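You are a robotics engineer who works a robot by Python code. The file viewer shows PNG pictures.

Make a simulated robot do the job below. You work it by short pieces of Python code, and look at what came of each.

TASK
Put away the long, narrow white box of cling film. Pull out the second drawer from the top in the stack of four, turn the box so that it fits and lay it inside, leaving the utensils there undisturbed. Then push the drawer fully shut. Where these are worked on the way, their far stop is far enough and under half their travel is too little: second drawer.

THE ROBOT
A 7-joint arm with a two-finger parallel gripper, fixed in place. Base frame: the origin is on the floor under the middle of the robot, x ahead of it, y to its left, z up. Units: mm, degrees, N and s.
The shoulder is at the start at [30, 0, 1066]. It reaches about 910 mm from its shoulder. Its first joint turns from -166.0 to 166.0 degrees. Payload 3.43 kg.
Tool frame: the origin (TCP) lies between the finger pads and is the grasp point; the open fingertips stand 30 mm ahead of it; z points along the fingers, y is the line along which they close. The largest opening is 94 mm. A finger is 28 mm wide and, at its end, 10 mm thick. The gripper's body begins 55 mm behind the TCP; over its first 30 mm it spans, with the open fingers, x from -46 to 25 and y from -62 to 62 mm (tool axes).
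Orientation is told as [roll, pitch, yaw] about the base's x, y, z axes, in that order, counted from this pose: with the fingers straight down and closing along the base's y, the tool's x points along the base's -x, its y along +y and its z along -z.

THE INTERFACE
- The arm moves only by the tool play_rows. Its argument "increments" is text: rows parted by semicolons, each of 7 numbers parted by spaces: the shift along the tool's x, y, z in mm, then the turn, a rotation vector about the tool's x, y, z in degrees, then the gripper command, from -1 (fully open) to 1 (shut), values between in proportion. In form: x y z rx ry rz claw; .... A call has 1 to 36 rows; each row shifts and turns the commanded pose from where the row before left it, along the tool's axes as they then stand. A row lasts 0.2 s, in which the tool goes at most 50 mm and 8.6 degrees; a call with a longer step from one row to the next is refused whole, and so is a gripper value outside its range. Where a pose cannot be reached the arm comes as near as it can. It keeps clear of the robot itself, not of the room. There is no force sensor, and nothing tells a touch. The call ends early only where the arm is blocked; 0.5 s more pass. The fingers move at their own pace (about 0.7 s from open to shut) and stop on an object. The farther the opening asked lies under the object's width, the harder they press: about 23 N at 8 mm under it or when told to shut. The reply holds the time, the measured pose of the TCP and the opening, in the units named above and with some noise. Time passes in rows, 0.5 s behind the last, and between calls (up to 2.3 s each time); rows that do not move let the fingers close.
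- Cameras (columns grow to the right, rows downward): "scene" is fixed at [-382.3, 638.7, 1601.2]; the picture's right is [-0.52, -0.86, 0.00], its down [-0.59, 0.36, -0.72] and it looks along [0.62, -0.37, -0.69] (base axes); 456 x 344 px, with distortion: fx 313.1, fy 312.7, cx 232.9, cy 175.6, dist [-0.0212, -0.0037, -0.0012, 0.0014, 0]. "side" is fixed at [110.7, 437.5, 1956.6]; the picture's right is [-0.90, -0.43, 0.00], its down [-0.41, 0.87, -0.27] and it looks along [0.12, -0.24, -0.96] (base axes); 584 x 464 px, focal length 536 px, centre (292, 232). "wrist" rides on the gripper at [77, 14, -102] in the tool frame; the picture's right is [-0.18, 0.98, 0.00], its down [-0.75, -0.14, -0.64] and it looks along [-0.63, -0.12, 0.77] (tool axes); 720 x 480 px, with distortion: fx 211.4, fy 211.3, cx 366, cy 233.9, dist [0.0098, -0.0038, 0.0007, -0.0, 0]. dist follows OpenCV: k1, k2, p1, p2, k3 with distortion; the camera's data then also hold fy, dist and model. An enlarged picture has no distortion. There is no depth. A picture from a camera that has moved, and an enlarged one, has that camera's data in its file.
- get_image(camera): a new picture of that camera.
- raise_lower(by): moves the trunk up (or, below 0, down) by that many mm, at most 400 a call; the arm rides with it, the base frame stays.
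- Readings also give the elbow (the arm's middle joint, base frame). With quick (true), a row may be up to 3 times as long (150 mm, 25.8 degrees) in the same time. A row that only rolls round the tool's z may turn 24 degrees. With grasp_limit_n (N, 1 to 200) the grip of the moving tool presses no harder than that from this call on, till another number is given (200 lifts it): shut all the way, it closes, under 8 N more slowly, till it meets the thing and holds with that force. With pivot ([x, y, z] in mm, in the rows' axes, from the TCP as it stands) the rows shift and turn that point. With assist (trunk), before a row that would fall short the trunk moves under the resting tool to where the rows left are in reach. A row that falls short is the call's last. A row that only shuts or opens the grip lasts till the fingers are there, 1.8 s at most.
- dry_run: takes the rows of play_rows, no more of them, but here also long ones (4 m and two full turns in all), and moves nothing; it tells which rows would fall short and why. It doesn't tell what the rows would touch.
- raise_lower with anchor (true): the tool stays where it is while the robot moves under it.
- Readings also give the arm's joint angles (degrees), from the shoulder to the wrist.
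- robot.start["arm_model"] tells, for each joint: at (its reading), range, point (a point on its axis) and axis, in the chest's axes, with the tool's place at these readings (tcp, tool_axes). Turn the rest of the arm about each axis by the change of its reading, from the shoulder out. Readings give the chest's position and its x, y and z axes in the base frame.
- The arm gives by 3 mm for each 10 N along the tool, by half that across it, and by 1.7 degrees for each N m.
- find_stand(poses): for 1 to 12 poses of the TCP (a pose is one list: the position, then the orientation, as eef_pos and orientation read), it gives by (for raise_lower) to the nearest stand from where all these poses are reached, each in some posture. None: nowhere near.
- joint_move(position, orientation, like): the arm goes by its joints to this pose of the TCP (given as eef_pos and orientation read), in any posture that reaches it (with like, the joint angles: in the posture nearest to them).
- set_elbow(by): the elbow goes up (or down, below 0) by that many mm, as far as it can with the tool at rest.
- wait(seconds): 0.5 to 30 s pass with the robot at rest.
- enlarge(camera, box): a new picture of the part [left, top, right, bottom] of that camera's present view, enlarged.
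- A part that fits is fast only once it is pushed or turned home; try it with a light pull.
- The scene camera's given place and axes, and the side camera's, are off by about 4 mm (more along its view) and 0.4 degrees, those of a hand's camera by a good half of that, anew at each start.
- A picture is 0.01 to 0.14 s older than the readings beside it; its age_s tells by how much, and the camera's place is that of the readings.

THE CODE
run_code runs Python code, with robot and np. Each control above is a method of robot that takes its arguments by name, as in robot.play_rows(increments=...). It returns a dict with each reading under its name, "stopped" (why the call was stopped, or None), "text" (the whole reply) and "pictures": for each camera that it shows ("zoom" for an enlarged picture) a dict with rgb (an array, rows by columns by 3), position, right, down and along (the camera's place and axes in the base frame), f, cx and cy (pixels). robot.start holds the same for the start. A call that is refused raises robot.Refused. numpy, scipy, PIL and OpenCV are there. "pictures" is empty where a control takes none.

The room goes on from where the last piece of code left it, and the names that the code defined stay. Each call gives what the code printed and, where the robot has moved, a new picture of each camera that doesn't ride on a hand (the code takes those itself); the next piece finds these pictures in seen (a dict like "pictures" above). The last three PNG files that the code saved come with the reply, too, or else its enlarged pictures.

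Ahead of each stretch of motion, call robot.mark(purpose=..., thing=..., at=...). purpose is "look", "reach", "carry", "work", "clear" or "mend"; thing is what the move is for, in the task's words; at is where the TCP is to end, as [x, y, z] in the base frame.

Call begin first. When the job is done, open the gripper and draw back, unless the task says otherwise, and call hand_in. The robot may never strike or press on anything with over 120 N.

Request:
begin()

```text
The code runs in /workdir/runs/start0.
clock: 0.0
eef_pos: [291.1, 349.9, 1176.3]
orientation: [0.0, -0.1, 0.0]
grip_width: 94.0
joint angles: [-41.1, 10.4, 14.3, 92.1, -2.6, 77.8, 55.8]
elbow: [100.5, 75.5, 1416.9]
trunk travel left (down, up): [-75.0, 515.0]
chest position: [-0.6, -1.0, 1065.7]
chest axes: [[1.0, -0.0002, -0.0001], [0.0002, 1.0, -0.0001], [0.0001, 0.0001, 1.0]]
at 0 s; pictures: scene, side
```

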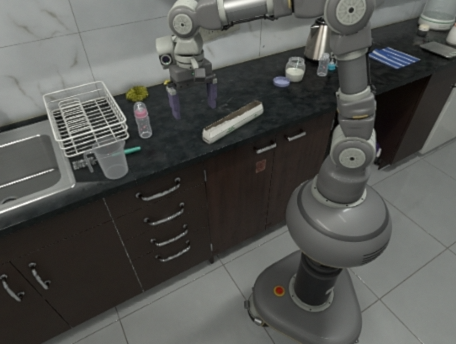

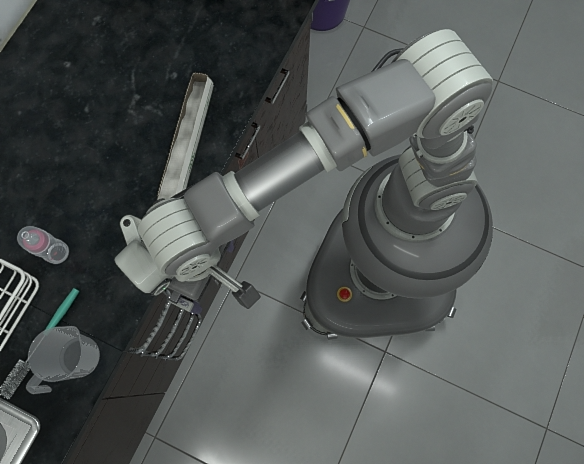

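```python
import json
print(robot.start.keys())
print(robot.start['arm_model'])
print(robot.start['text'])
from PIL import Image
def save(p,name,scale=1):
    im=Image.fromarray(p['rgb'])
    if scale!=1: im=im.resize((int(im.width*scale),int(im.height*scale)),Image.LANCZOS)
    im.save(name)
a=robot.enlarge(camera='scene',box=[110,160,230,290]); za=a['pictures']['zoom']; print({k:v for k,v in za.items() if k!='rgb'}, za['rgb'].shape); save(za,'a.png')
b=robot.enlarge(camera='scene',box=[185,80,285,160]); zb=b['pictures']['zoom']; save(zb,'b.png')
w=robot.get_image(camera='wrist'); w0=w['pictures']['wrist']; save(w0,'w.png',2); print({k:v for k,v in w0.items() if k!='rgb'})
```

```text
dict_keys(['stopped', 'text', 'clock', 'eef_pos', 'orientation', 'grip_width', 'joint angles', 'elbow', 'trunk travel left (down, up)', 'chest position', 'chest axes', 'pictures', 'arm_model'])
{'at': [-41.11, 10.43, 14.34, 92.05, -2.62, 77.85, 55.8], 'range': [[-164.0, 164.0], [-84.0, 118.0], [-147.0, 147.0], [2.0, 147.0], [-164.0, 164.0], [-115.0, 115.0], [-172.0, 172.0]], 'point': [[29.9, -0.1, -165.4], [29.9, -0.1, 0.2], [44.7, 12.9, 107.6], [100.3, 73.7, 351.7], [165.3, 166.1, 365.7], [290.9, 350.8, 317.6], [290.9, 350.9, 247.6]], 'axis': [[0.0001, 0.0001, -1.0], [-0.6575, 0.7534, 0.0], [0.1363, 0.1189, 0.9835], [-0.8206, 0.5697, 0.0448], [0.5497, 0.8084, -0.2104], [-0.8269, 0.5624, 0.0002], [0.0, 0.0002, -1.0]], 'slides': [False, False, False, False, False, False, False], 'tcp': [290.9, 350.9, 112.6], 'tool_axes': [[-1.0, 0.0003, 0.0], [0.0003, 1.0, 0.0002], [0.0, 0.0002, -1.0]]}
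clock: 0.0
eef_pos: [291.1, 349.9, 1176.3]
orientation: [0.0, -0.1, 0.0]
grip_width: 94.0
joint angles: [-41.1, 10.4, 14.3, 92.1, -2.6, 77.8, 55.8]
elbow: [100.5, 75.5, 1416.9]
trunk travel left (down, up): [-75.0, 515.0]
chest position: [-0.6, -1.0, 1065.7]
chest axes: [[1.0, -0.0002, -0.0001], [0.0002, 1.0, -0.0001], [0.0001, 0.0001, 1.0]]
{'position': array([-382.3,  638.7, 1601.2]), 'right': array([-0.5157, -0.8567,  0.    ]), 'down': array([-0.5932,  0.3571, -0.7215]), 'along': array([ 0.6181, -0.3721, -0.6924]), 'f': 827.5, 'cx': 395.6, 'cy': 41.2, 'age_s': 0.048} (347, 456, 3)
{'position': array([ 213.8,  365.3, 1280.5]), 'right': array([1.830e-01, 9.831e-01, 5.000e-04]), 'down': array([ 0.754 , -0.1406,  0.6416]), 'along': array([ 0.6309, -0.117 , -0.767 ]), 'f': 211.4, 'cx': 366.0, 'cy': 233.9, 'fy': 211.3, 'dist': array([ 0.0098, -0.0038,  0.0007, -0.    ,  0.    ]), 'model': 'radial', 'age_s': 0.048}
at 0 s; pictures: a.png, b.png, w.png
```

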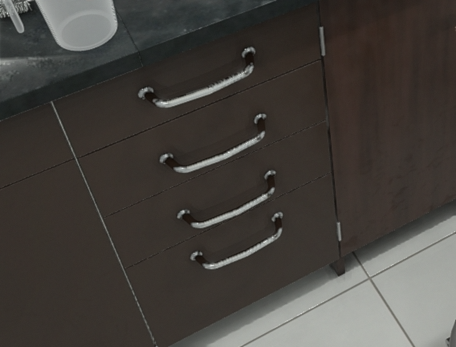

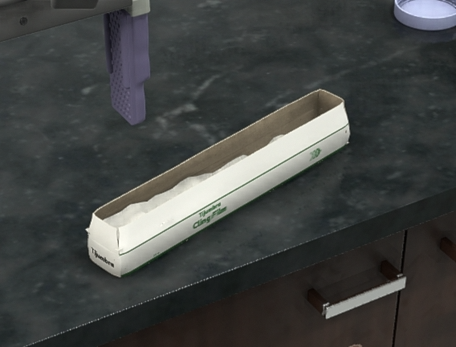

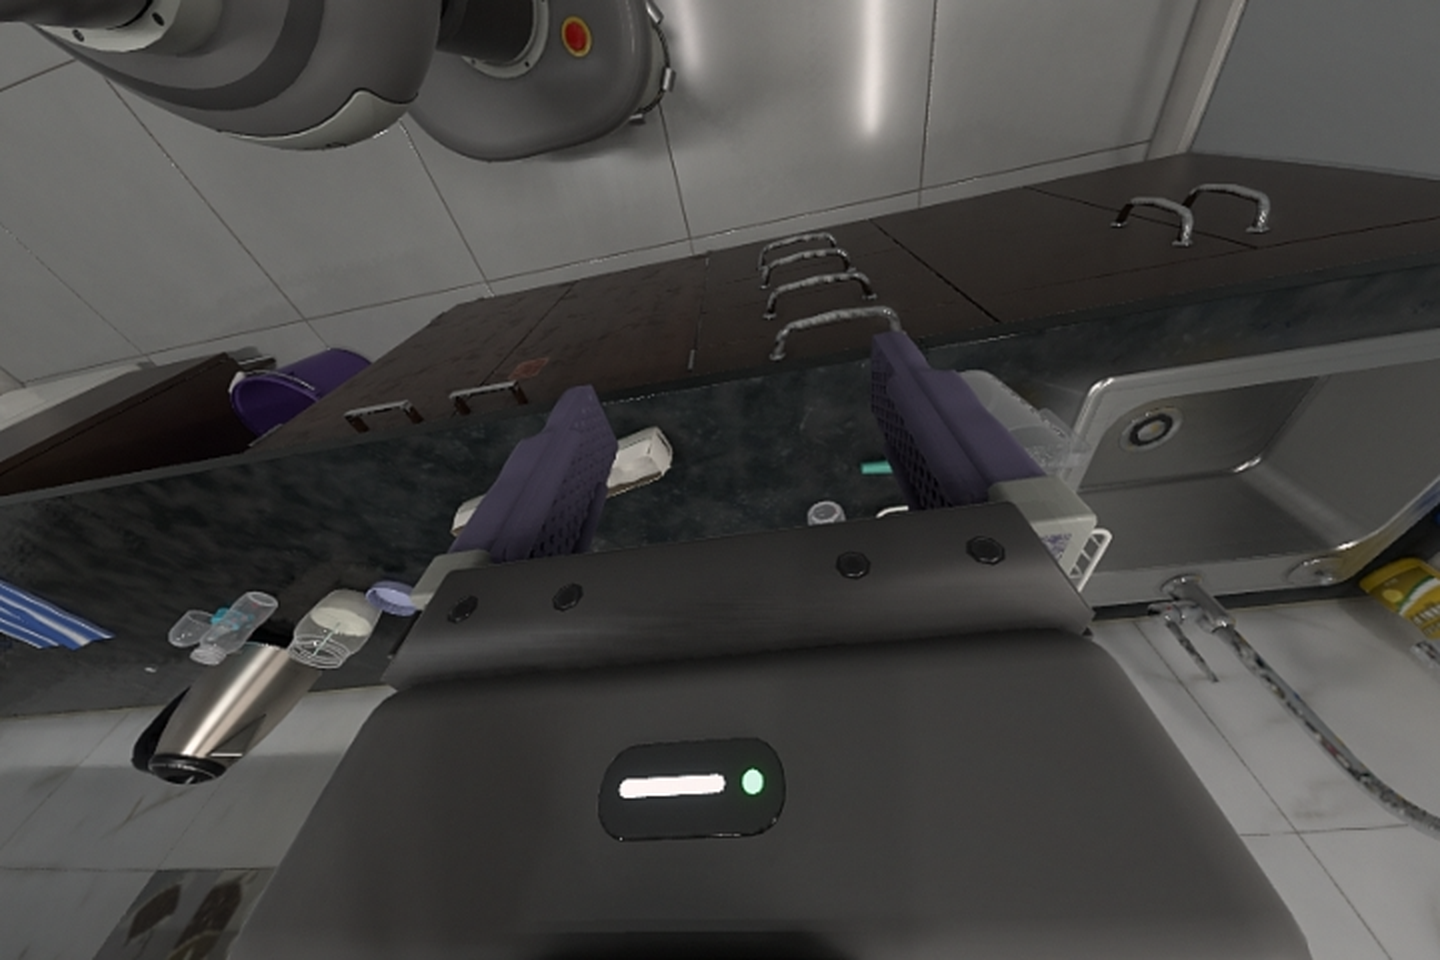

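```python
def zoom(cam,box,name,scale=2):
    z=robot.enlarge(camera=cam,box=box)['pictures']['zoom']; save(z,name,scale); print(name,z['rgb'].shape); return z
zs1=zoom('scene',[130,170,200,270],'a.png',3)
zd1=zoom('side',[110,280,220,380],'b.png',2)
zw1=zoom('wrist',[365,100,470,190],'c.png',2)
```

```text
a.png (347, 456, 3)
b.png (464, 584, 3)
c.png (482, 720, 3)
at 0 s; pictures: a.png, b.png, c.png
```

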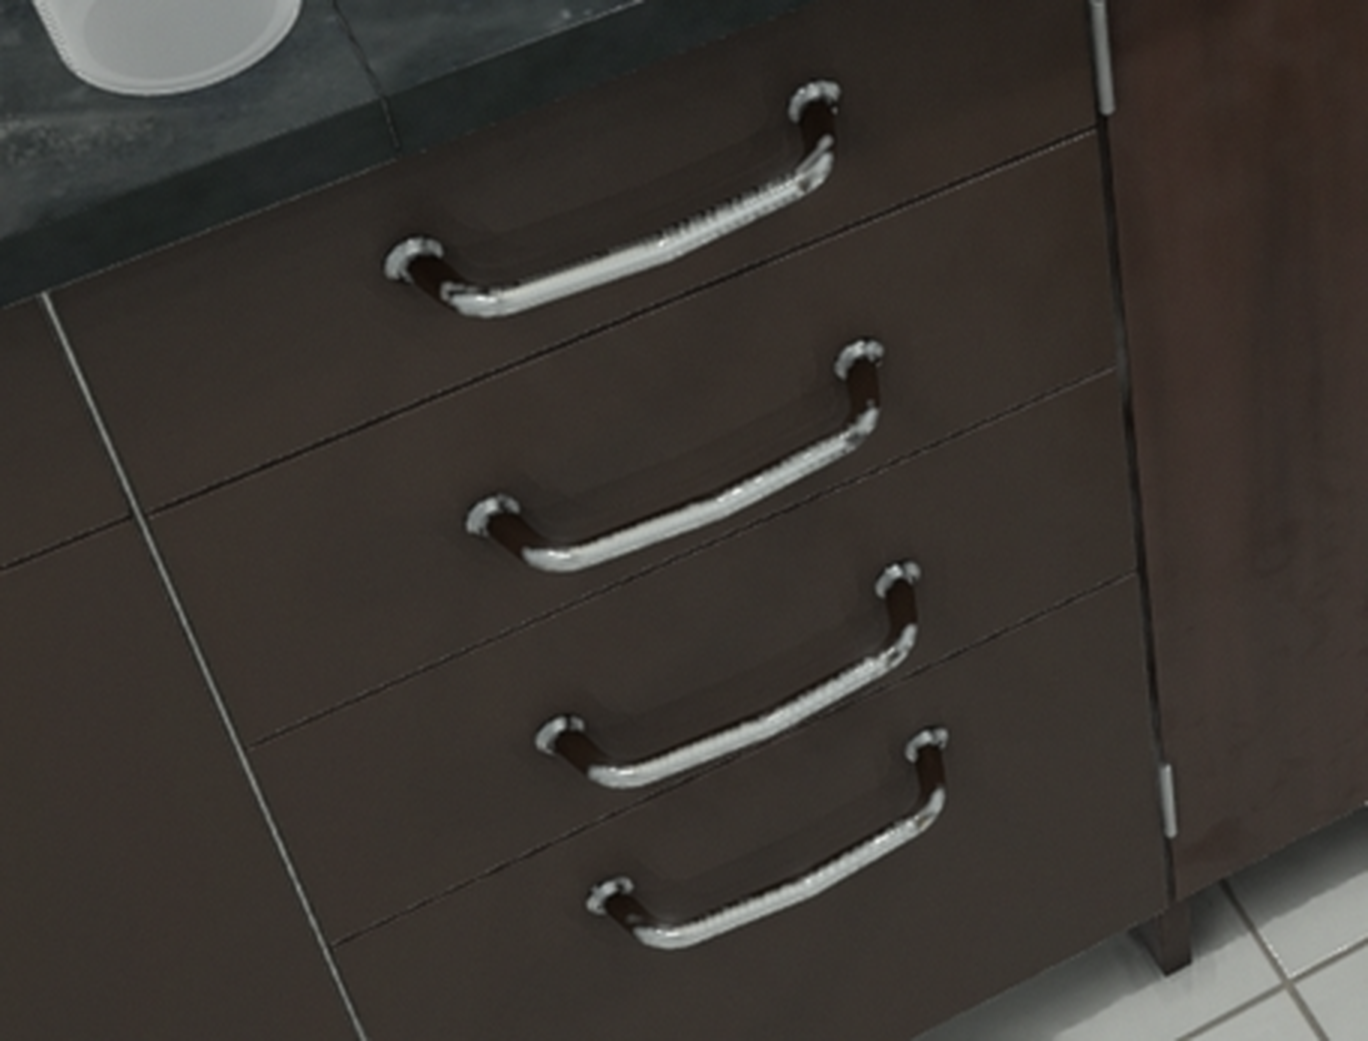

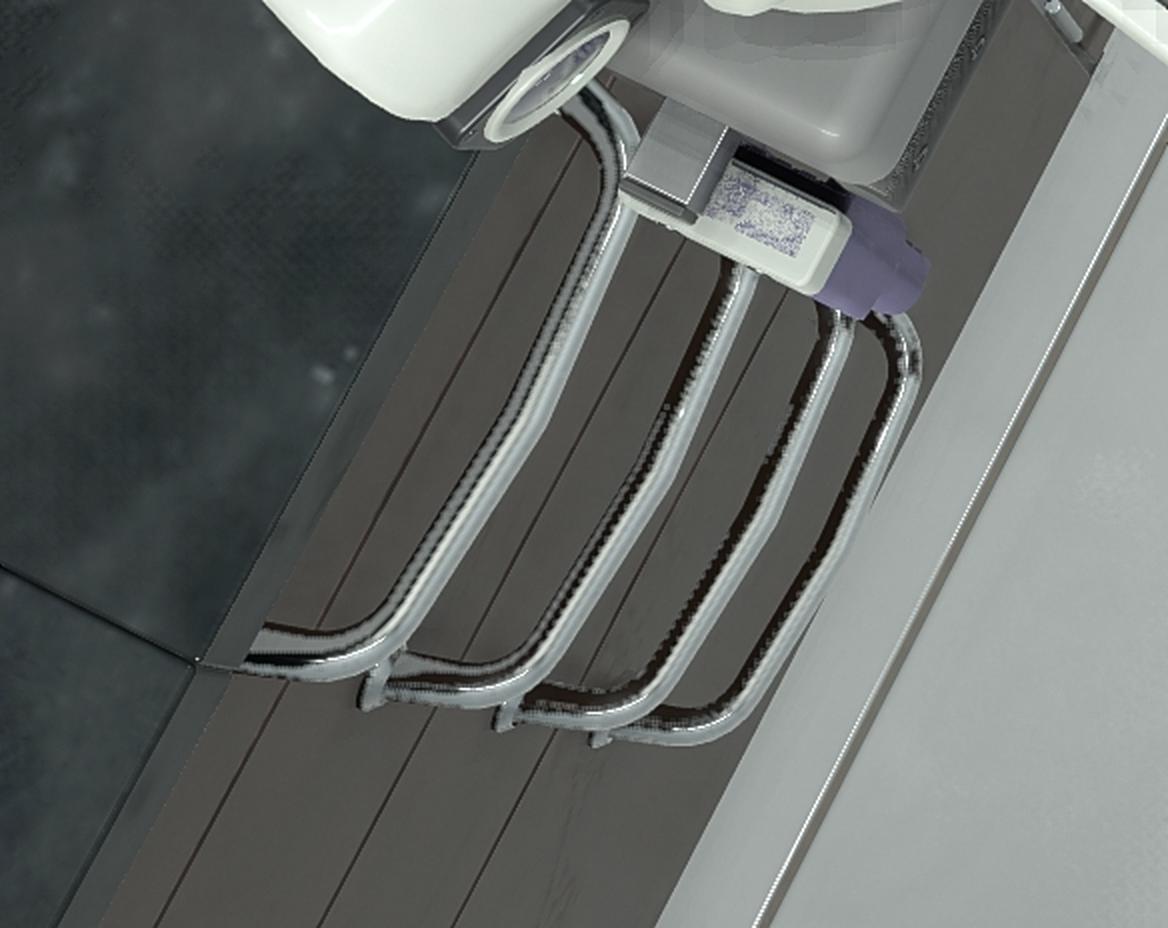

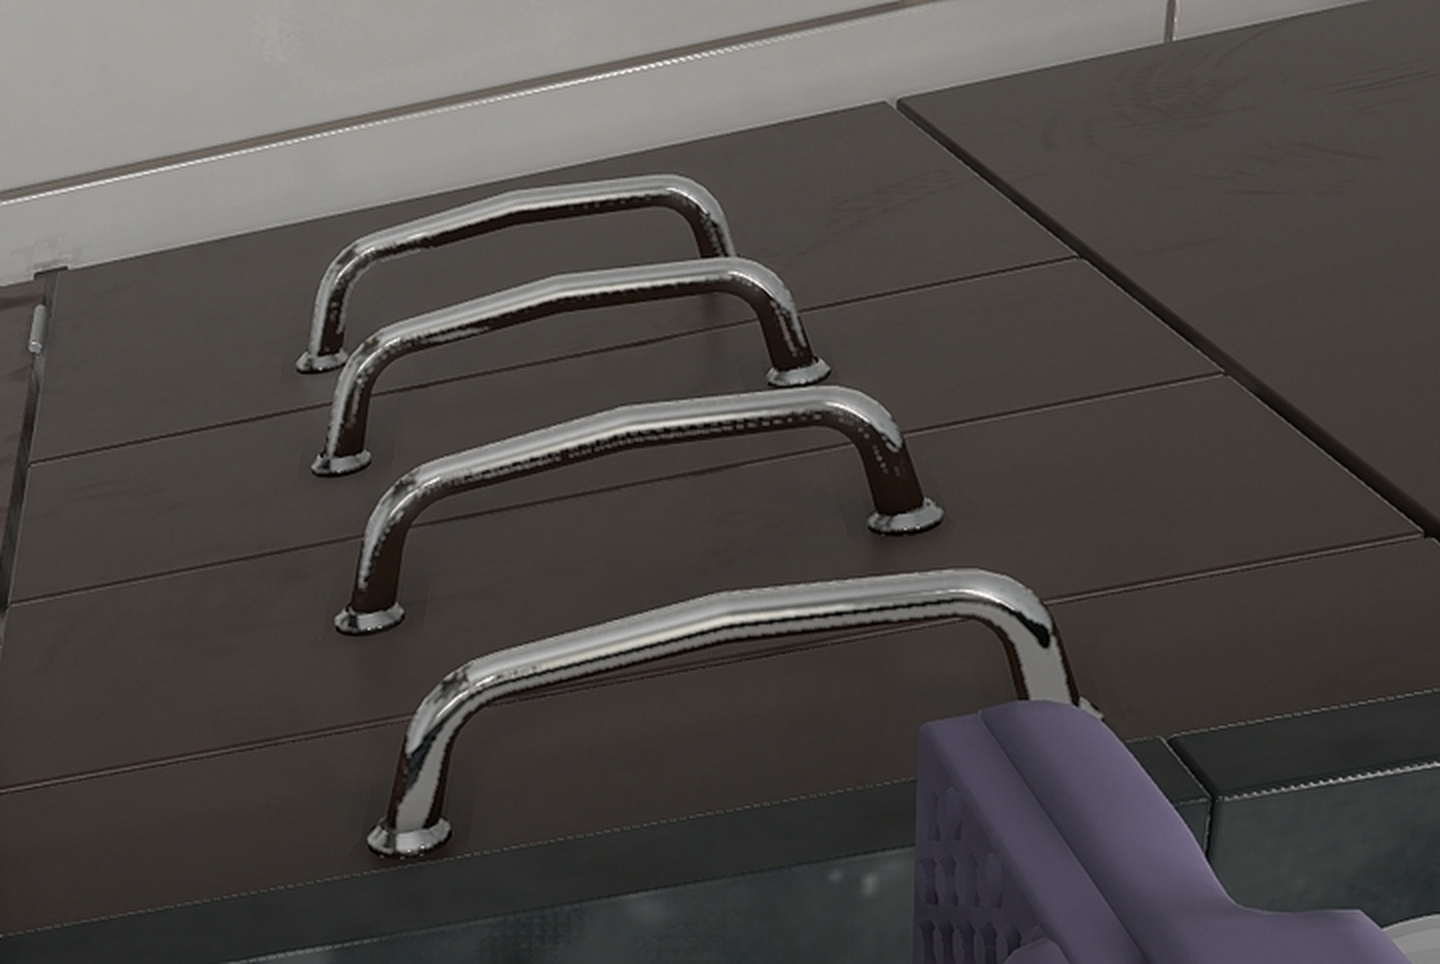

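```python
def ray(z,u,v,s=1):
    u=(u+0.5)/s-0.5; v=(v+0.5)/s-0.5
    x=(u-z['cx'])/z['f']; y=(v-z['cy'])/z.get('fy',z['f'])
    if 'dist' in z and z['dist'] is not None:
        import cv2
        K=np.array([[z['f'],0,z['cx']],[0,z.get('fy',z['f']),z['cy']],[0,0,1]])
        x,y=cv2.undistortPoints(np.array([[[u,v]]],float),K,np.array(z['dist'],float))[0,0]
    d=np.array(z['along'])+x*np.array(z['right'])+y*np.array(z['down'])
    return np.array(z['position'],float),d/np.linalg.norm(d)
def tri(*rays):
    A=np.zeros((3,3));b=np.zeros(3)
    for p,d in rays:
        M=np.eye(3)-np.outer(d,d);A+=M;b+=M@p
    X=np.linalg.solve(A,b)
    return X.round(1),[round(float(np.linalg.norm(np.cross(X-p,d))),1) for p,d in rays]
def onplane(r,ax,val):
    p,d=r;return (p+d*(val-p[ax])/d[ax]).round(1)
def proj(z,X,s=1):
    d=np.array(X,float)-z['position'];w=d@z['along']
    return ((z['cx']+z['f']*(d@z['right'])/w+.5)*s-.5,(z['cy']+z.get('fy',z['f'])*(d@z['down'])/w+.5)*s-.5)
S=lambda u,v:ray(zs1,u,v,3);D=lambda u,v:ray(zd1,u,v,2);W=lambda u,v:ray(zw1,u,v,2)
print('h1 R foot',tri(S(815,103),W(409,838)))
print('h2 L foot',tri(S(492,517),W(905,519),D(378,680)))
print('h2 L foot',tri(S(492,517),W(905,519)))
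print('h2 R foot',tri(S(858,360),W(369,620)))
print('h3 L foot',tri(S(560,735),W(799,373)))
print('h3 R foot',tri(S(897,580),W(341,464)))
print('h4 R foot',tri(S(926,745),W(322,363)))
print('h1 mid',tri(S(668,248),W(722,614),D(527,420)))
print('h2 mid',tri(S(722,505),W(622,424),D(660,472)))
print('h2 mid',tri(S(722,505),W(622,424)))
print('h3 mid',tri(S(768,722),W(556,293),D(765,515)))
print('d2 TL',tri(S(150,515),W(1422,535)))
print('d2 BL',tri(S(252,748),W(1222,374)))
print('d3 BL',tri(S(335,945),W(1075,258)))
print('d2 BR',tri(S(1115,369),W(10,605)))
print('d3 BR',tri(S(1135,573),W(30,464)))
print('counter seam top',tri(S(383,98),W(1213,798),D(196,663)))
print('counter seam bot',tri(S(398,155),W(1168,738)))
zs2=zoom('scene',[195,90,275,150],'a.png',3)
zd2=zoom('side',[120,60,260,210],'b.png',2)
zw2=zoom('wrist',[210,195,350,285],'c.png',2)
```

```text
h1 R foot (array([470. , 378.4, 748.5]), [0.8, 0.8])
h2 L foot (array([470.8, 534.7, 601.2]), [1.5, 2.5, 2.4])
h2 L foot (array([466.8, 534.6, 605.6]), [1.0, 1.0])
h2 R foot (array([469.2, 378.9, 602.6]), [0.3, 0.3])
h3 L foot (array([465.5, 534.7, 460.8]), [1.1, 1.1])
h3 R foot (array([468. , 379. , 457.4]), [0.5, 0.5])
h4 R foot (array([467.8, 378.9, 331.9]), [0.6, 0.6])
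h1 mid (array([429.2, 455.2, 749.1]), [2.4, 2.7, 2.4])
h2 mid (array([429.5, 455.1, 601.3]), [0.7, 2.6, 2.6])
h2 mid (array([425.8, 455.8, 605.8]), [0.6, 0.6])
h3 mid (array([429.9, 455.5, 455.2]), [0.4, 2.8, 3.1])
d2 TL (array([467.1, 647.2, 680.8]), [1.0, 1.0])
d2 BL (array([466.1, 646.6, 536.1]), [1.4, 1.4])
d3 BL (array([466.2, 646.4, 391. ]), [0.8, 0.8])
d2 BR (array([471.6, 264.5, 525.9]), [0.2, 0.2])
d3 BR (array([469.8, 264.6, 382.4]), [0.0, 0.0])
counter seam top (array([441.1, 531.5, 854.1]), [1.2, 2.5, 2.5])
counter seam bot (array([437.3, 532.5, 830.3]), [0.6, 0.6])
a.png (347, 456, 3)
b.png (464, 584, 3)
c.png (482, 720, 3)
at 0 s; pictures: a.png, b.png, c.png
```

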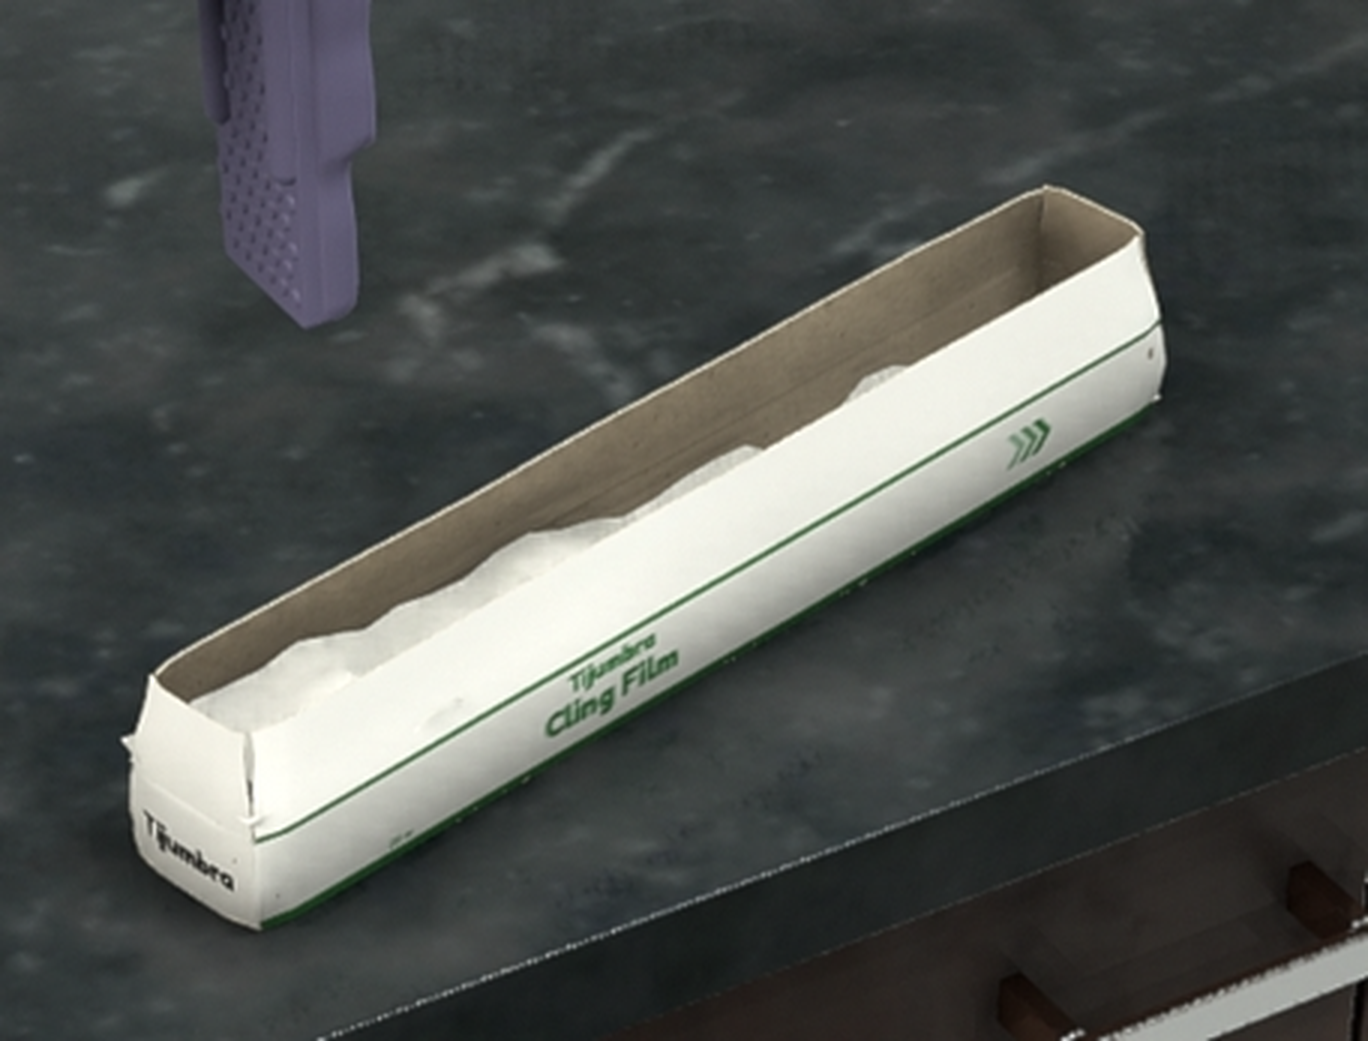

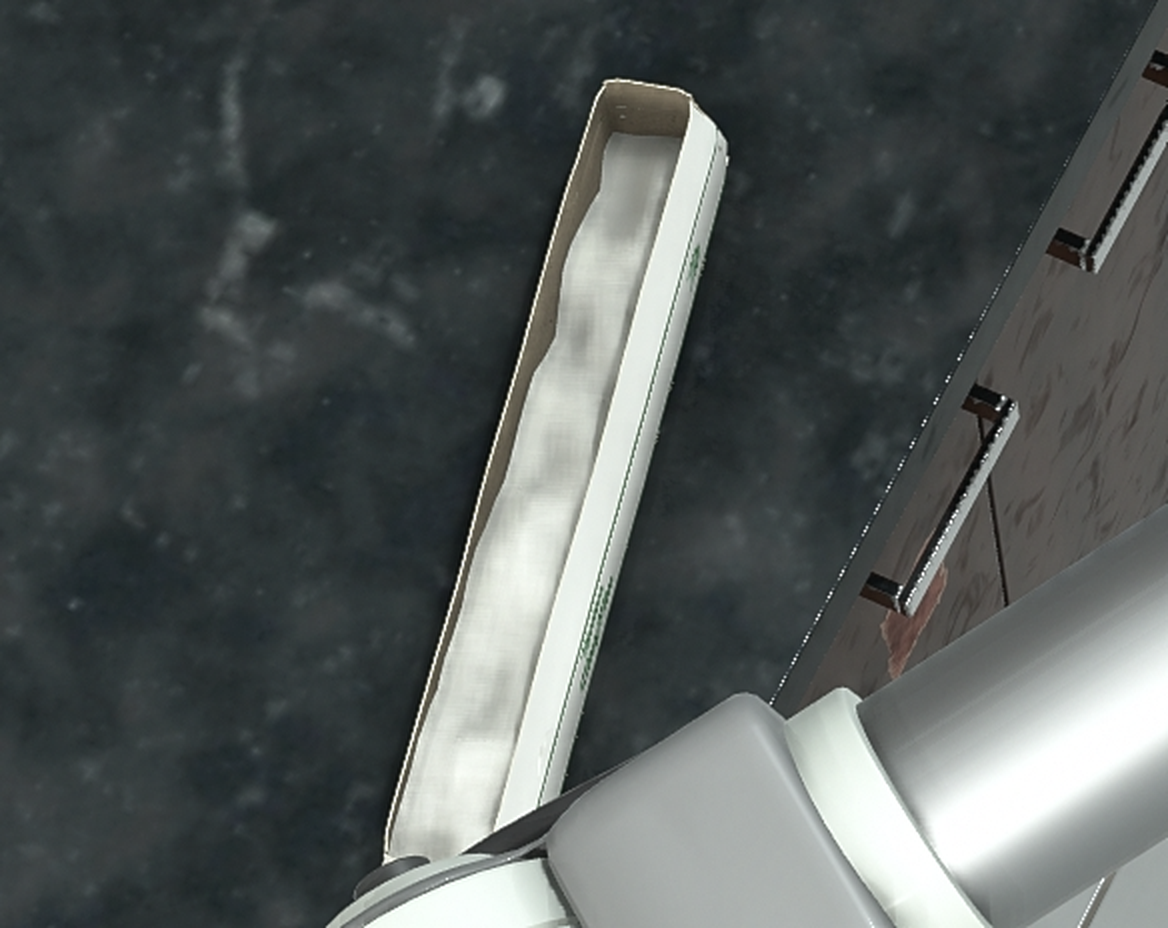

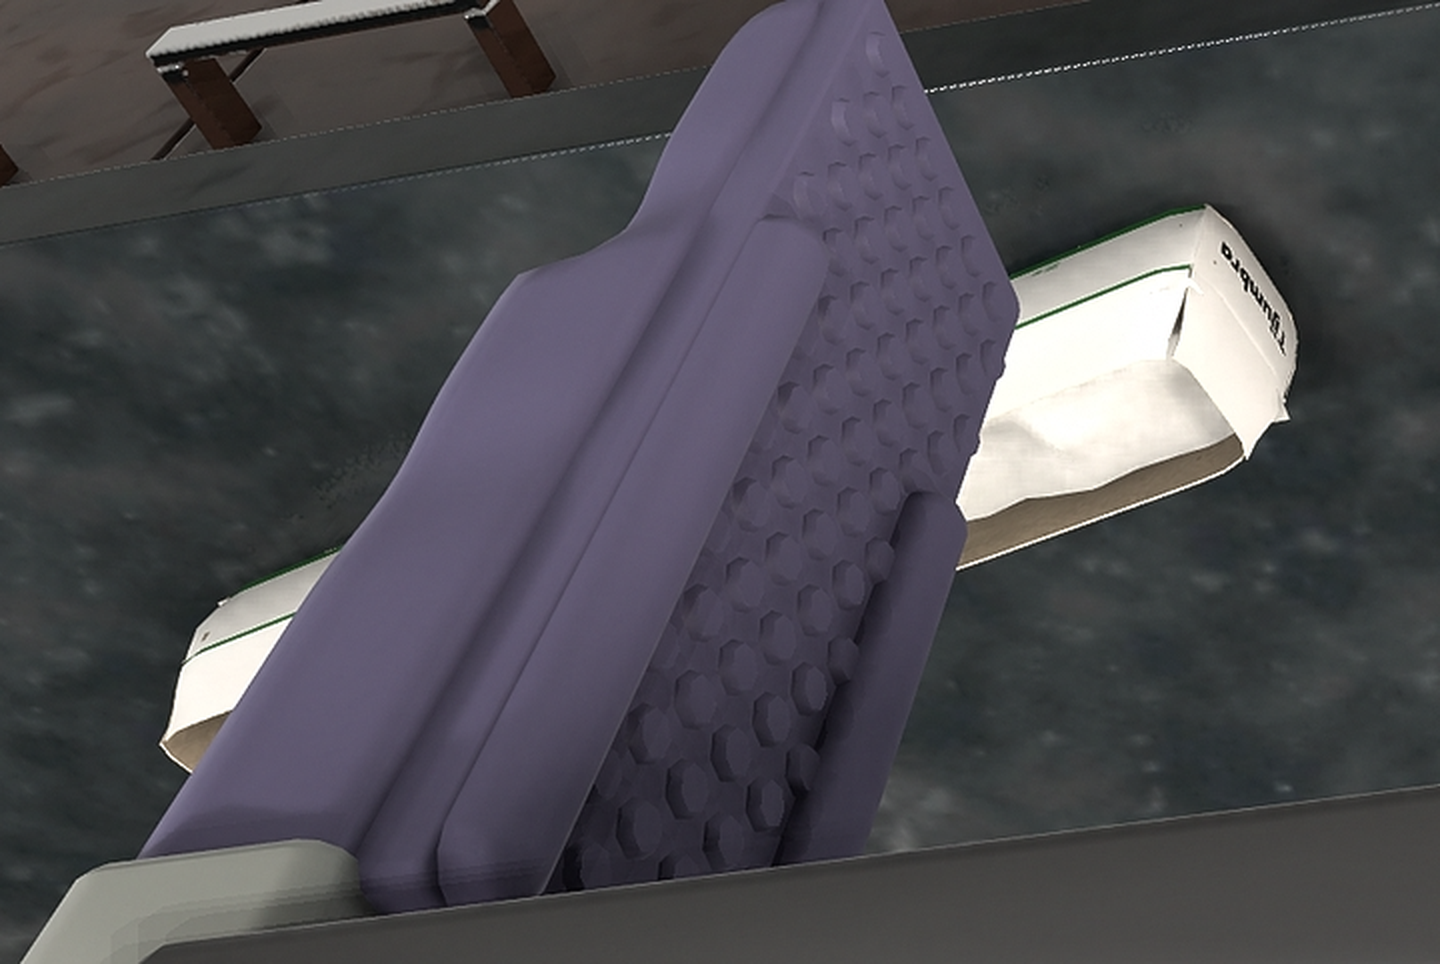

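```python
S2=lambda u,v:ray(zs2,u,v,3);D2=lambda u,v:ray(zd2,u,v,2);W2=lambda u,v:ray(zw2,u,v,2)
print('near-left bottom',tri(S2(260,930),W2(1207,206)))
print('near-left top',tri(S2(247,735),W2(1170,358)))
print('far-left top',tri(S2(152,676),W2(1247,458)))
print('far-left tab',tri(S2(123,740),W2(1289,420)))
print('near-left green',tri(S2(256,840),W2(1190,266)))
print('near-right top',tri(S2(1142,235),W2(161,743),D2(692,97)))
print('near-right top',tri(S2(1142,235),D2(692,97)))
print('far-right top',tri(S2(1045,187),D2(607,80)))
print('near-right bottom',tri(S2(1160,399),W2(218,603),D2(729,160)))
print('near-right green',tri(S2(1161,321),W2(183,662),D2(719,135)))
print('counter stain',tri(S2(545,255),D2(250,228)))
for k in ('scene','side'): print({a:b for a,b in robot.start['pictures'][k].items() if a!='rgb'})
```

```text
near-left bottom (array([485.2, 219.2, 850.6]), [0.3, 0.3])
near-left top (array([492.5, 215.6, 898.9]), [0.5, 0.5])
far-left top (array([524.8, 223.2, 897.8]), [0.1, 0.1])
far-left tab (array([530. , 229.5, 879.3]), [0.1, 0.1])
near-left green (array([483.5, 219.6, 877.3]), [0.3, 0.3])
near-right top (array([562.4, -74.9, 901.9]), [2.5, 2.3, 0.4])
near-right top (array([564.8, -76.2, 898. ]), [0.8, 0.8])
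far-right top (array([595.8, -68.4, 898.4]), [1.3, 1.3])
near-right bottom (array([557.4, -80.4, 855.1]), [2.3, 2.4, 0.6])
near-right green (array([555.4, -76.6, 879.8]), [1.7, 2.0, 0.8])
counter stain (array([709.7,  16.2, 845.9]), [1.8, 1.8])
{'position': array([-382.3,  638.7, 1601.2]), 'right': array([-0.5157, -0.8567,  0.    ]), 'down': array([-0.5932,  0.3571, -0.7215]), 'along': array([ 0.6181, -0.3721, -0.6924]), 'f': 313.1, 'cx': 232.9, 'cy': 175.6, 'fy': 312.7, 'dist': array([-0.0212, -0.0037, -0.0012,  0.0014,  0.    ]), 'model': 'radial', 'age_s': 0.048}
{'position': array([ 110.7,  437.5, 1956.6]), 'right': array([-0.9032, -0.4291,  0.    ]), 'down': array([-0.4132,  0.8698, -0.2695]), 'along': array([ 0.1157, -0.2435, -0.963 ]), 'f': 535.6, 'cx': 292.0, 'cy': 232.0, 'age_s': 0.044}
at 0 s; pictures: none, as the robot has not moved
```

```python
from scipy.spatial.transform import Rotation as Rot, Slerp
from scipy.interpolate import CubicSpline, PchipInterpolator
R0=np.diag([-1.,1,-1])
def Rof(o): return Rot.from_euler('xyz',o,degrees=True).as_matrix()@R0
def oof(R): return Rot.from_matrix(R@R0.T).as_euler('xyz',degrees=True).round(2)
def Rh(t,sgn=1,yaw=0):
    t=np.radians(t); z=np.array([np.cos(t),0,-np.sin(t)]); y=sgn*np.array([np.sin(t),0,np.cos(t)])
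    return Rot.from_euler('z',yaw,degrees=True).as_matrix()@np.column_stack([np.cross(y,z),y,z])
def claw(w): return float(np.clip(1-2*w/94,-1,1))
def rows(poses,p0,Rs):
    out=[];p=np.array(p0,float);R=Rs
    for P,Q,c in poses:
        d=R.T@(np.array(P)-p); r=Rot.from_matrix(R.T@Q).as_rotvec(degrees=True)
        out.append(' '.join('%.3f'%v for v in [*d,*r,c])); p=np.array(P,float);R=Q
    return '; '.join(out)
def stepmax(poses,p0,Rs):
    P=[np.array(p0,float)]+[np.array(a[0]) for a in poses];Q=[Rs]+[a[1] for a in poses]
    return round(max(np.linalg.norm(P[i+1]-P[i]) for i in range(len(poses))),1),round(max(np.degrees(Rot.from_matrix(Q[i].T@Q[i+1]).magnitude()) for i in range(len(poses))),1)
AM=robot.start['arm_model']
def fk(q,chest=np.array([-0.6,-1,1065.7])):
    R=np.eye(3);t=np.zeros(3);pts=[]
    for i in range(7):
        a=np.array(AM['axis'][i]);a=a/np.linalg.norm(a);c=np.array(AM['point'][i])
        pts.append(R@c+t+chest)
        Ri=Rot.from_rotvec(a*np.radians(q[i]-AM['at'][i])).as_matrix()
        t=t+R@(c-Ri@c);R=R@Ri
    return R@np.array(AM['tcp'])+t+chest,R@np.array(AM['tool_axes']).T,np.array(pts)
p0=np.array(robot.start['eef_pos']);Rs=Rof(robot.start['orientation'])
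for t in (0,20,35):
  for sg in (1,-1):
    R=Rh(t,sg);H=np.array([420,455.5,603]);pre=H-70*R[:,2]
    sl=Slerp([0,1],Rot.from_matrix([Rs,R]))
    ps=[(p0+(pre-p0)*s,sl(s).as_matrix(),0) for s in np.linspace(0,1,21)[1:]]+[(pre+(H-pre)*s,R,0) for s in (.5,1)]+[(H-[40*k,0,0],R,1) for k in range(1,10)]
    r=robot.dry_run(increments=rows(ps,p0,Rs));print(t,sg,oof(R),r['text'],'\n')
print(r.keys())
```

```text
0 1 [ 90.   0. -90.] every row is in reach 

0 -1 [-90.   0.  90.] every row is in reach 

20 1 [ 70.   0. -90.] every row is in reach 

20 -1 [-70.   0.  90.] every row is in reach 

35 1 [ 55.   0. -90.] would fall short: row 28, 29, 30, 31 (row 28: joint 2, 7 at its end (1 is at the shoulder); short by 21.0 mm and 1.0 degrees; another posture of the arm reaches the last pose; with assist the robot looks for a place from which the rows are in reach) 

35 -1 [-55.   0.  90.] every row is in reach 

dict_keys(['stopped', 'text', 'every row is in reach', 'pictures'])
at 0 s; pictures: scene, side
```

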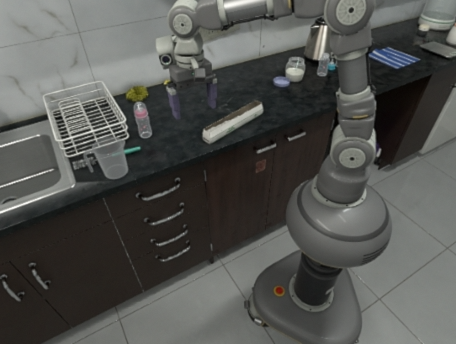

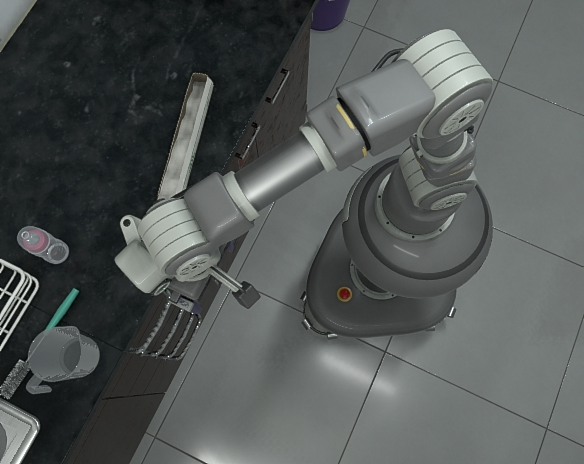

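```python
zs3=zoom('scene',[135,0,255,125],'a.png',3)
zd3=zoom('side',[100,170,280,330],'b.png',2)
for X in ([213.8,365.3,1280.5],[291,350,1176],[291,350,1231],[291,350,1313],[291,350,1383]):
    print(X,np.round(proj(zs3,X,3)),np.round(proj(zd3,X,2)))
```

```text
a.png (347, 456, 3)
b.png (464, 584, 3)
[213.8, 365.3, 1280.5] [729. 640.] [892. 711.]
[291, 350, 1176] [687. 842.] [686. 594.]
[291, 350, 1231] [671. 681.] [651. 549.]
[291, 350, 1313] [645. 409.] [588. 467.]
[291, 350, 1383] [620. 141.] [521. 381.]
at 0 s; pictures: a.png, b.png
```

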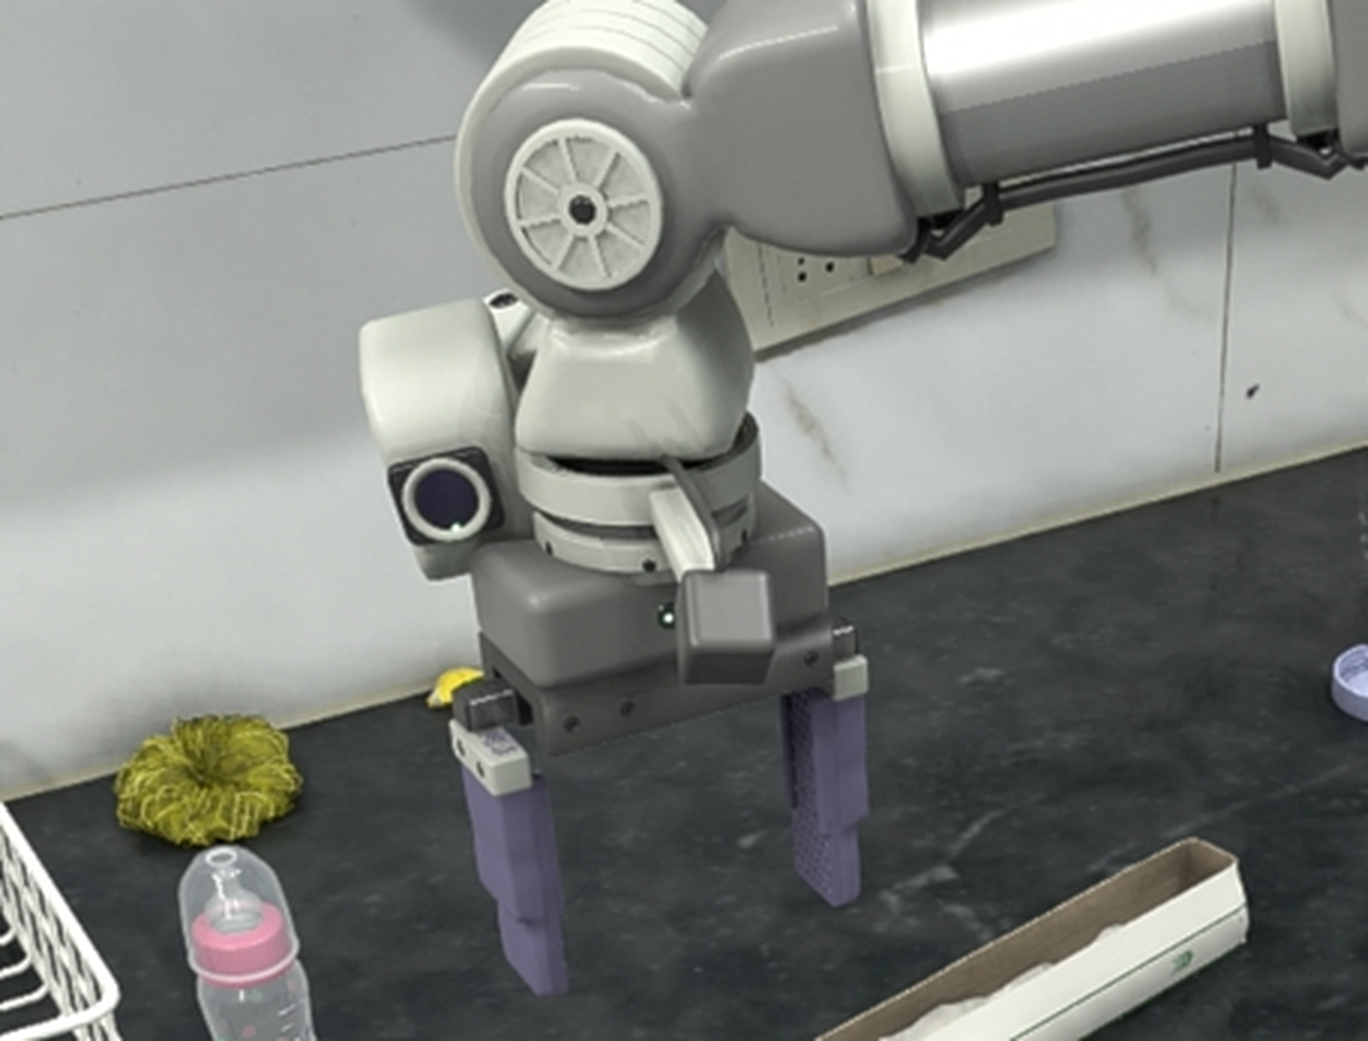

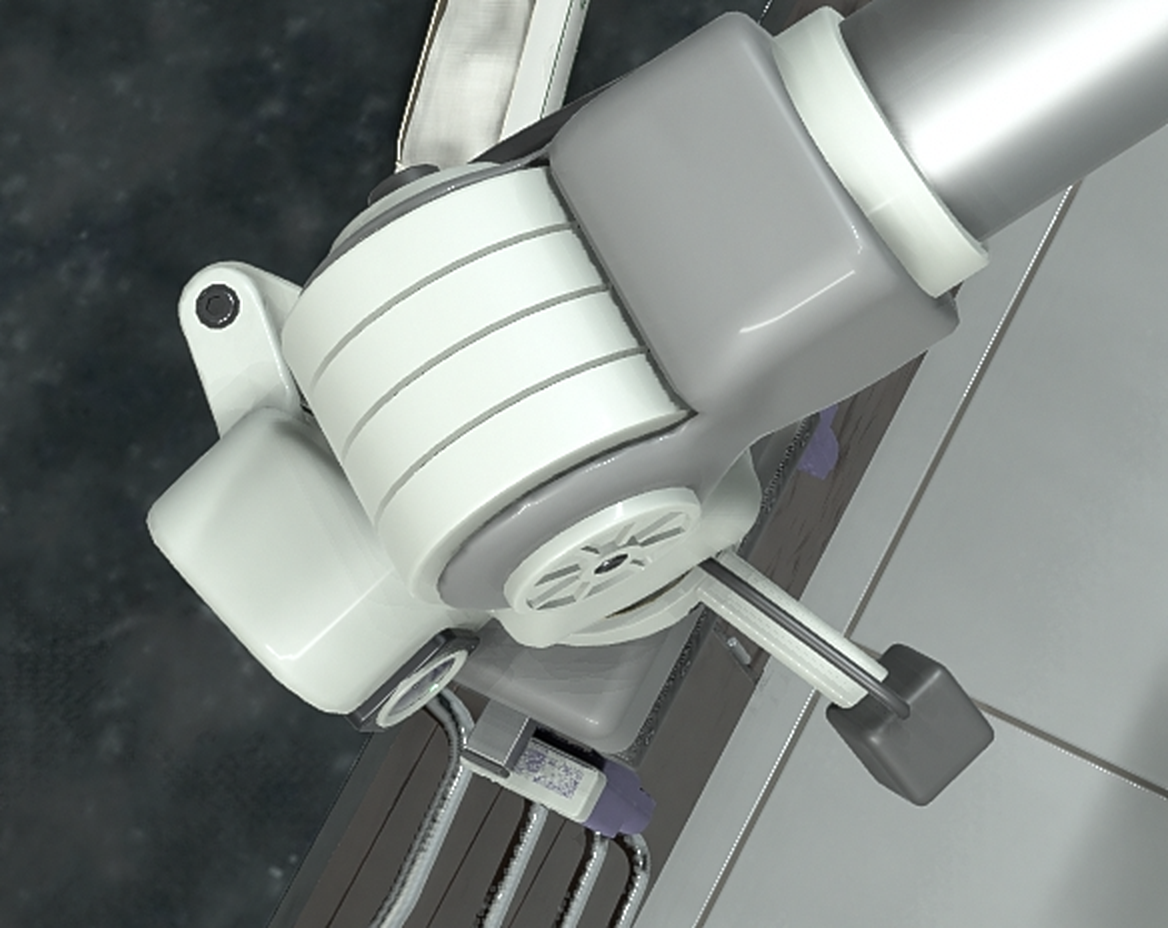

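```python
S3=lambda u,v:ray(zs3,u,v,3);D3=lambda u,v:ray(zd3,u,v,2)
print('lens',tri(S3(447,497),D3(418,690)),'screw',tri(S3(503,299),D3(216,305)),'hub',tri(S3(582,209),D3(610,563)),'cam',tri(S3(725,625),D3(915,725)))
lim=np.array(AM['range'])
def ik(q,P,R,chest=np.array([-0.6,-1,1065.7])):
    q=np.array(q,float)
    for it in range(60):
        p,Q,_=fk(q,chest);e=np.r_[(P-p)/300,Rot.from_matrix(R@Q.T).as_rotvec()]
        if np.linalg.norm(e)<1e-4:break
        J=np.zeros((6,7))
        for i in range(7):
            q2=q.copy();q2[i]+=0.01;p2,Q2,_=fk(q2,chest);J[:,i]=np.r_[(p2-p)/300,Rot.from_matrix(Q2@Q.T).as_rotvec()]/np.radians(.01)
        dq=np.degrees(J.T@np.linalg.solve(J@J.T+1e-4*np.eye(6),e))
        free=~(((q+dq>lim[:,1]))|((q+dq<lim[:,0])))
        if not free.all():
            J=J*free;dq=np.degrees(J.T@np.linalg.solve(J@J.T+1e-4*np.eye(6),e))
        q=np.clip(q+np.clip(dq,-5,5),lim[:,0],lim[:,1])
    return q,np.linalg.norm(e)
def sim(ps,q,every=4):
    for i,(P,R,c) in enumerate(ps):
        q,e=ik(q,np.array(P),R)
        if i%every==every-1 or i==len(ps)-1:
            pts=fk(q)[2];print(i+1,np.round(P),q.round(),'elb',pts[3].round(),'wr',pts[5].round(),round(e,3))
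    return q
for t in (20,):
  for sg in (1,-1):
    R=Rh(t,sg);H=np.array([420,455.5,603]);pre=H-70*R[:,2]
    sl=Slerp([0,1],Rot.from_matrix([Rs,R]))
    ps=[(p0+(pre-p0)*s,sl(s).as_matrix(),0) for s in np.linspace(0,1,21)[1:]]+[(pre+(H-pre)*s,R,0) for s in (.5,1)]+[(H-[40*k,0,0],R,1) for k in range(1,10)]
    print(t,sg);sim(ps,robot.start['joint angles'],2)
```

```text
lens (array([ 305.7,  406.5, 1295. ]), [0.1, 0.1]) screw (array([ 379.5,  353.9, 1316.8]), [0.8, 0.8]) hub (array([ 260.2,  374.3, 1378.9]), [0.8, 0.8]) cam (array([ 207.3,  367.8, 1288.2]), [1.1, 1.1])
20 1
2 [ 297.  360. 1121.] [-42.  10.  13. 103.  -5.  60.  66.] elb [  96.   72. 1418.] wr [ 276.  342. 1324.] 0.0
4 [ 304.  371. 1066.] [-45.  12.  12. 112. -11.  43.  79.] elb [ 100.   82. 1415.] wr [ 260.  338. 1264.] 0.0
6 [ 310.  382. 1011.] [-55.  15.   3. 119. -23.  27. 101.] elb [ 104.  109. 1407.] wr [ 243.  338. 1200.] 0.0
8 [316. 392. 957.] [-79.  24. -22. 123. -39.  11. 129.] elb [  78.  171. 1385.] wr [ 226.  342. 1133.] 0.0
10 [323. 403. 902.] [-101.   42.  -47.  124.  -35.   -6.  147.] elb [   4.  263. 1318.] wr [ 209.  350. 1064.] 0.0
12 [329. 413. 847.] [-109.   61.  -53.  122.  -21.  -14.  157.] elb [ -51.  320. 1222.] wr [194. 363. 992.] 0.0
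14 [335. 424. 792.] [-114.   78.  -55.  116.   -8.  -12.  167.] elb [ -87.  341. 1122.] wr [181. 380. 919.] 0.0
16 [342. 434. 737.] [-117.   93.  -56.  106.    8.   -4.  172.] elb [-106.  337. 1028.] wr [171. 402. 845.] 0.0
18 [348. 445. 682.] [-120.  110.  -62.   93.   31.   10.  172.] elb [-111.  306.  925.] wr [164. 427. 771.] 0.0
20 [354. 456. 627.] [-116.  110.  -62.   88.   36.   14.  172.] elb [-90. 315. 925.] wr [178. 438. 760.] 0.208
22 [420. 456. 603.] [-105.  110.  -62.   81.   32.   10.  172.] elb [-24. 332. 925.] wr [245. 435. 749.] 0.246
24 [340. 456. 603.] [-117.  110.  -60.   88.   37.   13.  172.] elb [-94. 313. 924.] wr [168. 434. 749.] 0.249
26 [260. 456. 603.] [-129.  110.  -59.   92.   42.   19.  172.] elb [-156.  281.  923.] wr [ 93. 433. 751.] 0.263
28 [180. 456. 603.] [-140.  110.  -59.   94.   46.   27.  172.] elb [-205.  241.  924.] wr [ 20. 431. 757.] 0.29
30 [100. 456. 603.] [-149.  110.  -61.   95.   49.   35.  172.] elb [-242.  199.  924.] wr [-51. 428. 765.] 0.329
31 [ 60. 456. 603.] [-153.  110.  -62.   94.   50.   40.  172.] elb [-256.  180.  925.] wr [-86. 428. 771.] 0.354
20 -1
2 [ 297.  360. 1121.] [-44.  15.  15.  97. -12.  71.  56.] elb [ 113.   95. 1409.] wr [ 276.  378. 1325.] 0.0
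4 [ 304.  371. 1066.] [-48.  20.  15. 100. -22.  65.  57.] elb [ 126.  123. 1396.] wr [ 260.  404. 1264.] 0.0
6 [ 310.  382. 1011.] [-53.  26.  13. 103. -33.  60.  61.] elb [ 138.  157. 1378.] wr [ 243.  425. 1200.] 0.0
8 [316. 392. 957.] [-58.  33.  10. 104. -44.  56.  65.] elb [ 143.  197. 1351.] wr [ 226.  442. 1133.] 0.0
10 [323. 403. 902.] [-64.  41.   6. 104. -55.  54.  70.] elb [ 143.  240. 1316.] wr [ 209.  455. 1064.] 0.0
12 [329. 413. 847.] [-69.  50.   2. 102. -65.  53.  74.] elb [ 136.  282. 1272.] wr [194. 464. 992.] 0.0
14 [335. 424. 792.] [-74.  60.  -2.  99. -74.  53.  78.] elb [ 125.  318. 1217.] wr [181. 467. 919.] 0.0
16 [342. 434. 737.] [-77.  70.  -5.  93. -81.  54.  80.] elb [ 111.  345. 1154.] wr [171. 467. 845.] 0.0
18 [348. 445. 682.] [-80.  81.  -8.  85. -87.  56.  80.] elb [  98.  358. 1085.] wr [164. 463. 771.] 0.0
20 [354. 456. 627.] [-82.  93. -11.  75. -91.  58.  77.] elb [  88.  356. 1012.] wr [162. 456. 697.] 0.0
22 [420. 456. 603.] [-75.  99. -13.  64. -93.  55.  73.] elb [128. 339. 975.] wr [227. 456. 673.] 0.0
24 [340. 456. 603.] [-82.  96. -10.  71. -90.  60.  77.] elb [ 82. 353. 989.] wr [147. 456. 673.] 0.0
26 [260. 456. 603.] [-89.  95.  -5.  74. -86.  65.  79.] elb [ 38. 358. 996.] wr [ 67. 456. 673.] 0.0
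28 [180. 456. 603.] [-95.  95.  -0.  74. -81.  71.  79.] elb [ -4. 357. 996.] wr [-13. 456. 673.] 0.0
30 [100. 456. 603.] [-101.   96.    5.   71.  -76.   78.   78.] elb [-45. 349. 991.] wr [-93. 456. 673.] 0.0
31 [ 60. 456. 603.] [-105.   97.    7.   68.  -74.   81.   77.] elb [-65. 343. 985.] wr [-133.  456.  673.] 0.0
at 0 s; pictures: none, as the robot has not moved
```

```python
def path(wps,vmax=42,wmax=7.0,ramp=3,n=None):
    # wps: list of (pos,R,claw), first = present pose; smooth curve through them with eased ends
    P=np.array([w[0] for w in wps],float);Q=Rot.from_matrix([w[1] for w in wps]);C=np.array([w[2] for w in wps],float)
    seg=[max(np.linalg.norm(P[i+1]-P[i])/vmax,np.degrees((Q[i].inv()*Q[i+1]).magnitude())/wmax,1e-3) for i in range(len(P)-1)]
    u=np.r_[0,np.cumsum(seg)];fp=PchipInterpolator(u,P);sl=Slerp(u,Q)
    uu=np.linspace(0,u[-1],600);uu[-1]=u[-1];pp=fp(uu);qq=sl(uu)
    ds=np.maximum(np.linalg.norm(np.diff(pp,axis=0),axis=1)/vmax,np.degrees((qq[:-1].inv()*qq[1:]).magnitude())/wmax)+1e-9
    s=np.r_[0,np.cumsum(ds)];L=s[-1]
    N=n or 1
    while True:
        k=np.arange(N);v=np.minimum(1,np.minimum((k+1)/(ramp+1),(N-k)/(ramp+1)))
        if n or v.sum()>=L:break
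        N+=1
    us=np.minimum(np.interp(np.cumsum(v)/v.sum()*L,s,uu),u[-1])
    return [(fp(x),sl(x).as_matrix(),float(np.interp(x,u,C))) for x in us]
cur=dict(p=p0.copy(),R=Rof([0,0,0]),c=-1.)
def here(): return (cur['p'].copy(),cur['R'].copy(),cur['c'])
def dry(ps):
    print(len(ps),'rows',stepmax(ps,cur['p'],cur['R']),robot.dry_run(increments=rows(ps,cur['p'],cur['R']))['text'])
def go(ps,**kw):
    global last
    r=robot.play_rows(increments=rows(ps,cur['p'],cur['R']),**kw);last=r
    cur.update(p=np.array(ps[-1][0],float),R=ps[-1][1],c=ps[-1][2])
    print(r['text']);print('stopped',r['stopped'],'| cmd',cur['p'].round(1),oof(cur['R']));return r
RH=Rh(20,-1);BAR=np.array([428,455.5,603.]);G=BAR-12*RH[:,2];PRE=G-60*RH[:,2]
ps=path([here(),(np.array([305,430,800.]),Slerp([0,1],Rot.from_matrix([cur['R'],RH]))(0.85).as_matrix(),claw(55)),(PRE,RH,claw(46))])
dry(ps);print(G,PRE)
_=sim(ps,robot.start['joint angles'],2)
```

```text
21 rows (np.float64(41.1), np.float64(6.9)) every row is in reach
[416.72368855 455.5        607.10424172] [360.3421313  455.5        627.62545032]
2 [ 291.  354. 1161.] [-43.  12.  15.  93.  -7.  76.  55.] elb [ 103.   80. 1415.] wr [ 282.  363. 1366.] 0.0
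4 [ 292.  365. 1123.] [-47.  15.  16.  97. -17.  72.  56.] elb [ 110.  100. 1408.] wr [ 258.  392. 1323.] 0.0
6 [ 292.  377. 1073.] [-52.  20.  16. 100. -29.  68.  57.] elb [ 118.  129. 1396.] wr [ 230.  419. 1264.] 0.0
8 [ 294.  389. 1019.] [-58.  26.  14. 104. -41.  64.  61.] elb [ 123.  166. 1378.] wr [ 202.  439. 1195.] 0.0
10 [296. 401. 961.] [-64.  34.  10. 106. -55.  61.  67.] elb [ 124.  211. 1349.] wr [ 175.  453. 1118.] 0.0
12 [299. 412. 899.] [-71.  43.   5. 107. -67.  59.  72.] elb [ 117.  261. 1306.] wr [ 152.  459. 1034.] 0.0
14 [303. 424. 834.] [-77.  55.   1. 105. -79.  60.  78.] elb [ 103.  308. 1247.] wr [134. 459. 946.] 0.0
16 [312. 436. 762.] [-80.  68.  -3.  98. -87.  61.  81.] elb [  93.  344. 1170.] wr [129. 456. 853.] 0.0
18 [338. 448. 685.] [-80.  82.  -6.  87. -92.  61.  80.] elb [  98.  358. 1083.] wr [149. 456. 763.] 0.0
20 [357. 454. 637.] [-79.  90.  -7.  77. -94.  61.  78.] elb [ 104.  355. 1026.] wr [165. 456. 709.] 0.0
21 [360. 456. 628.] [-79.  92.  -8.  75. -95.  61.  77.] elb [ 105.  353. 1014.] wr [168. 456. 698.] 0.0
at 0 s; pictures: scene, side
```

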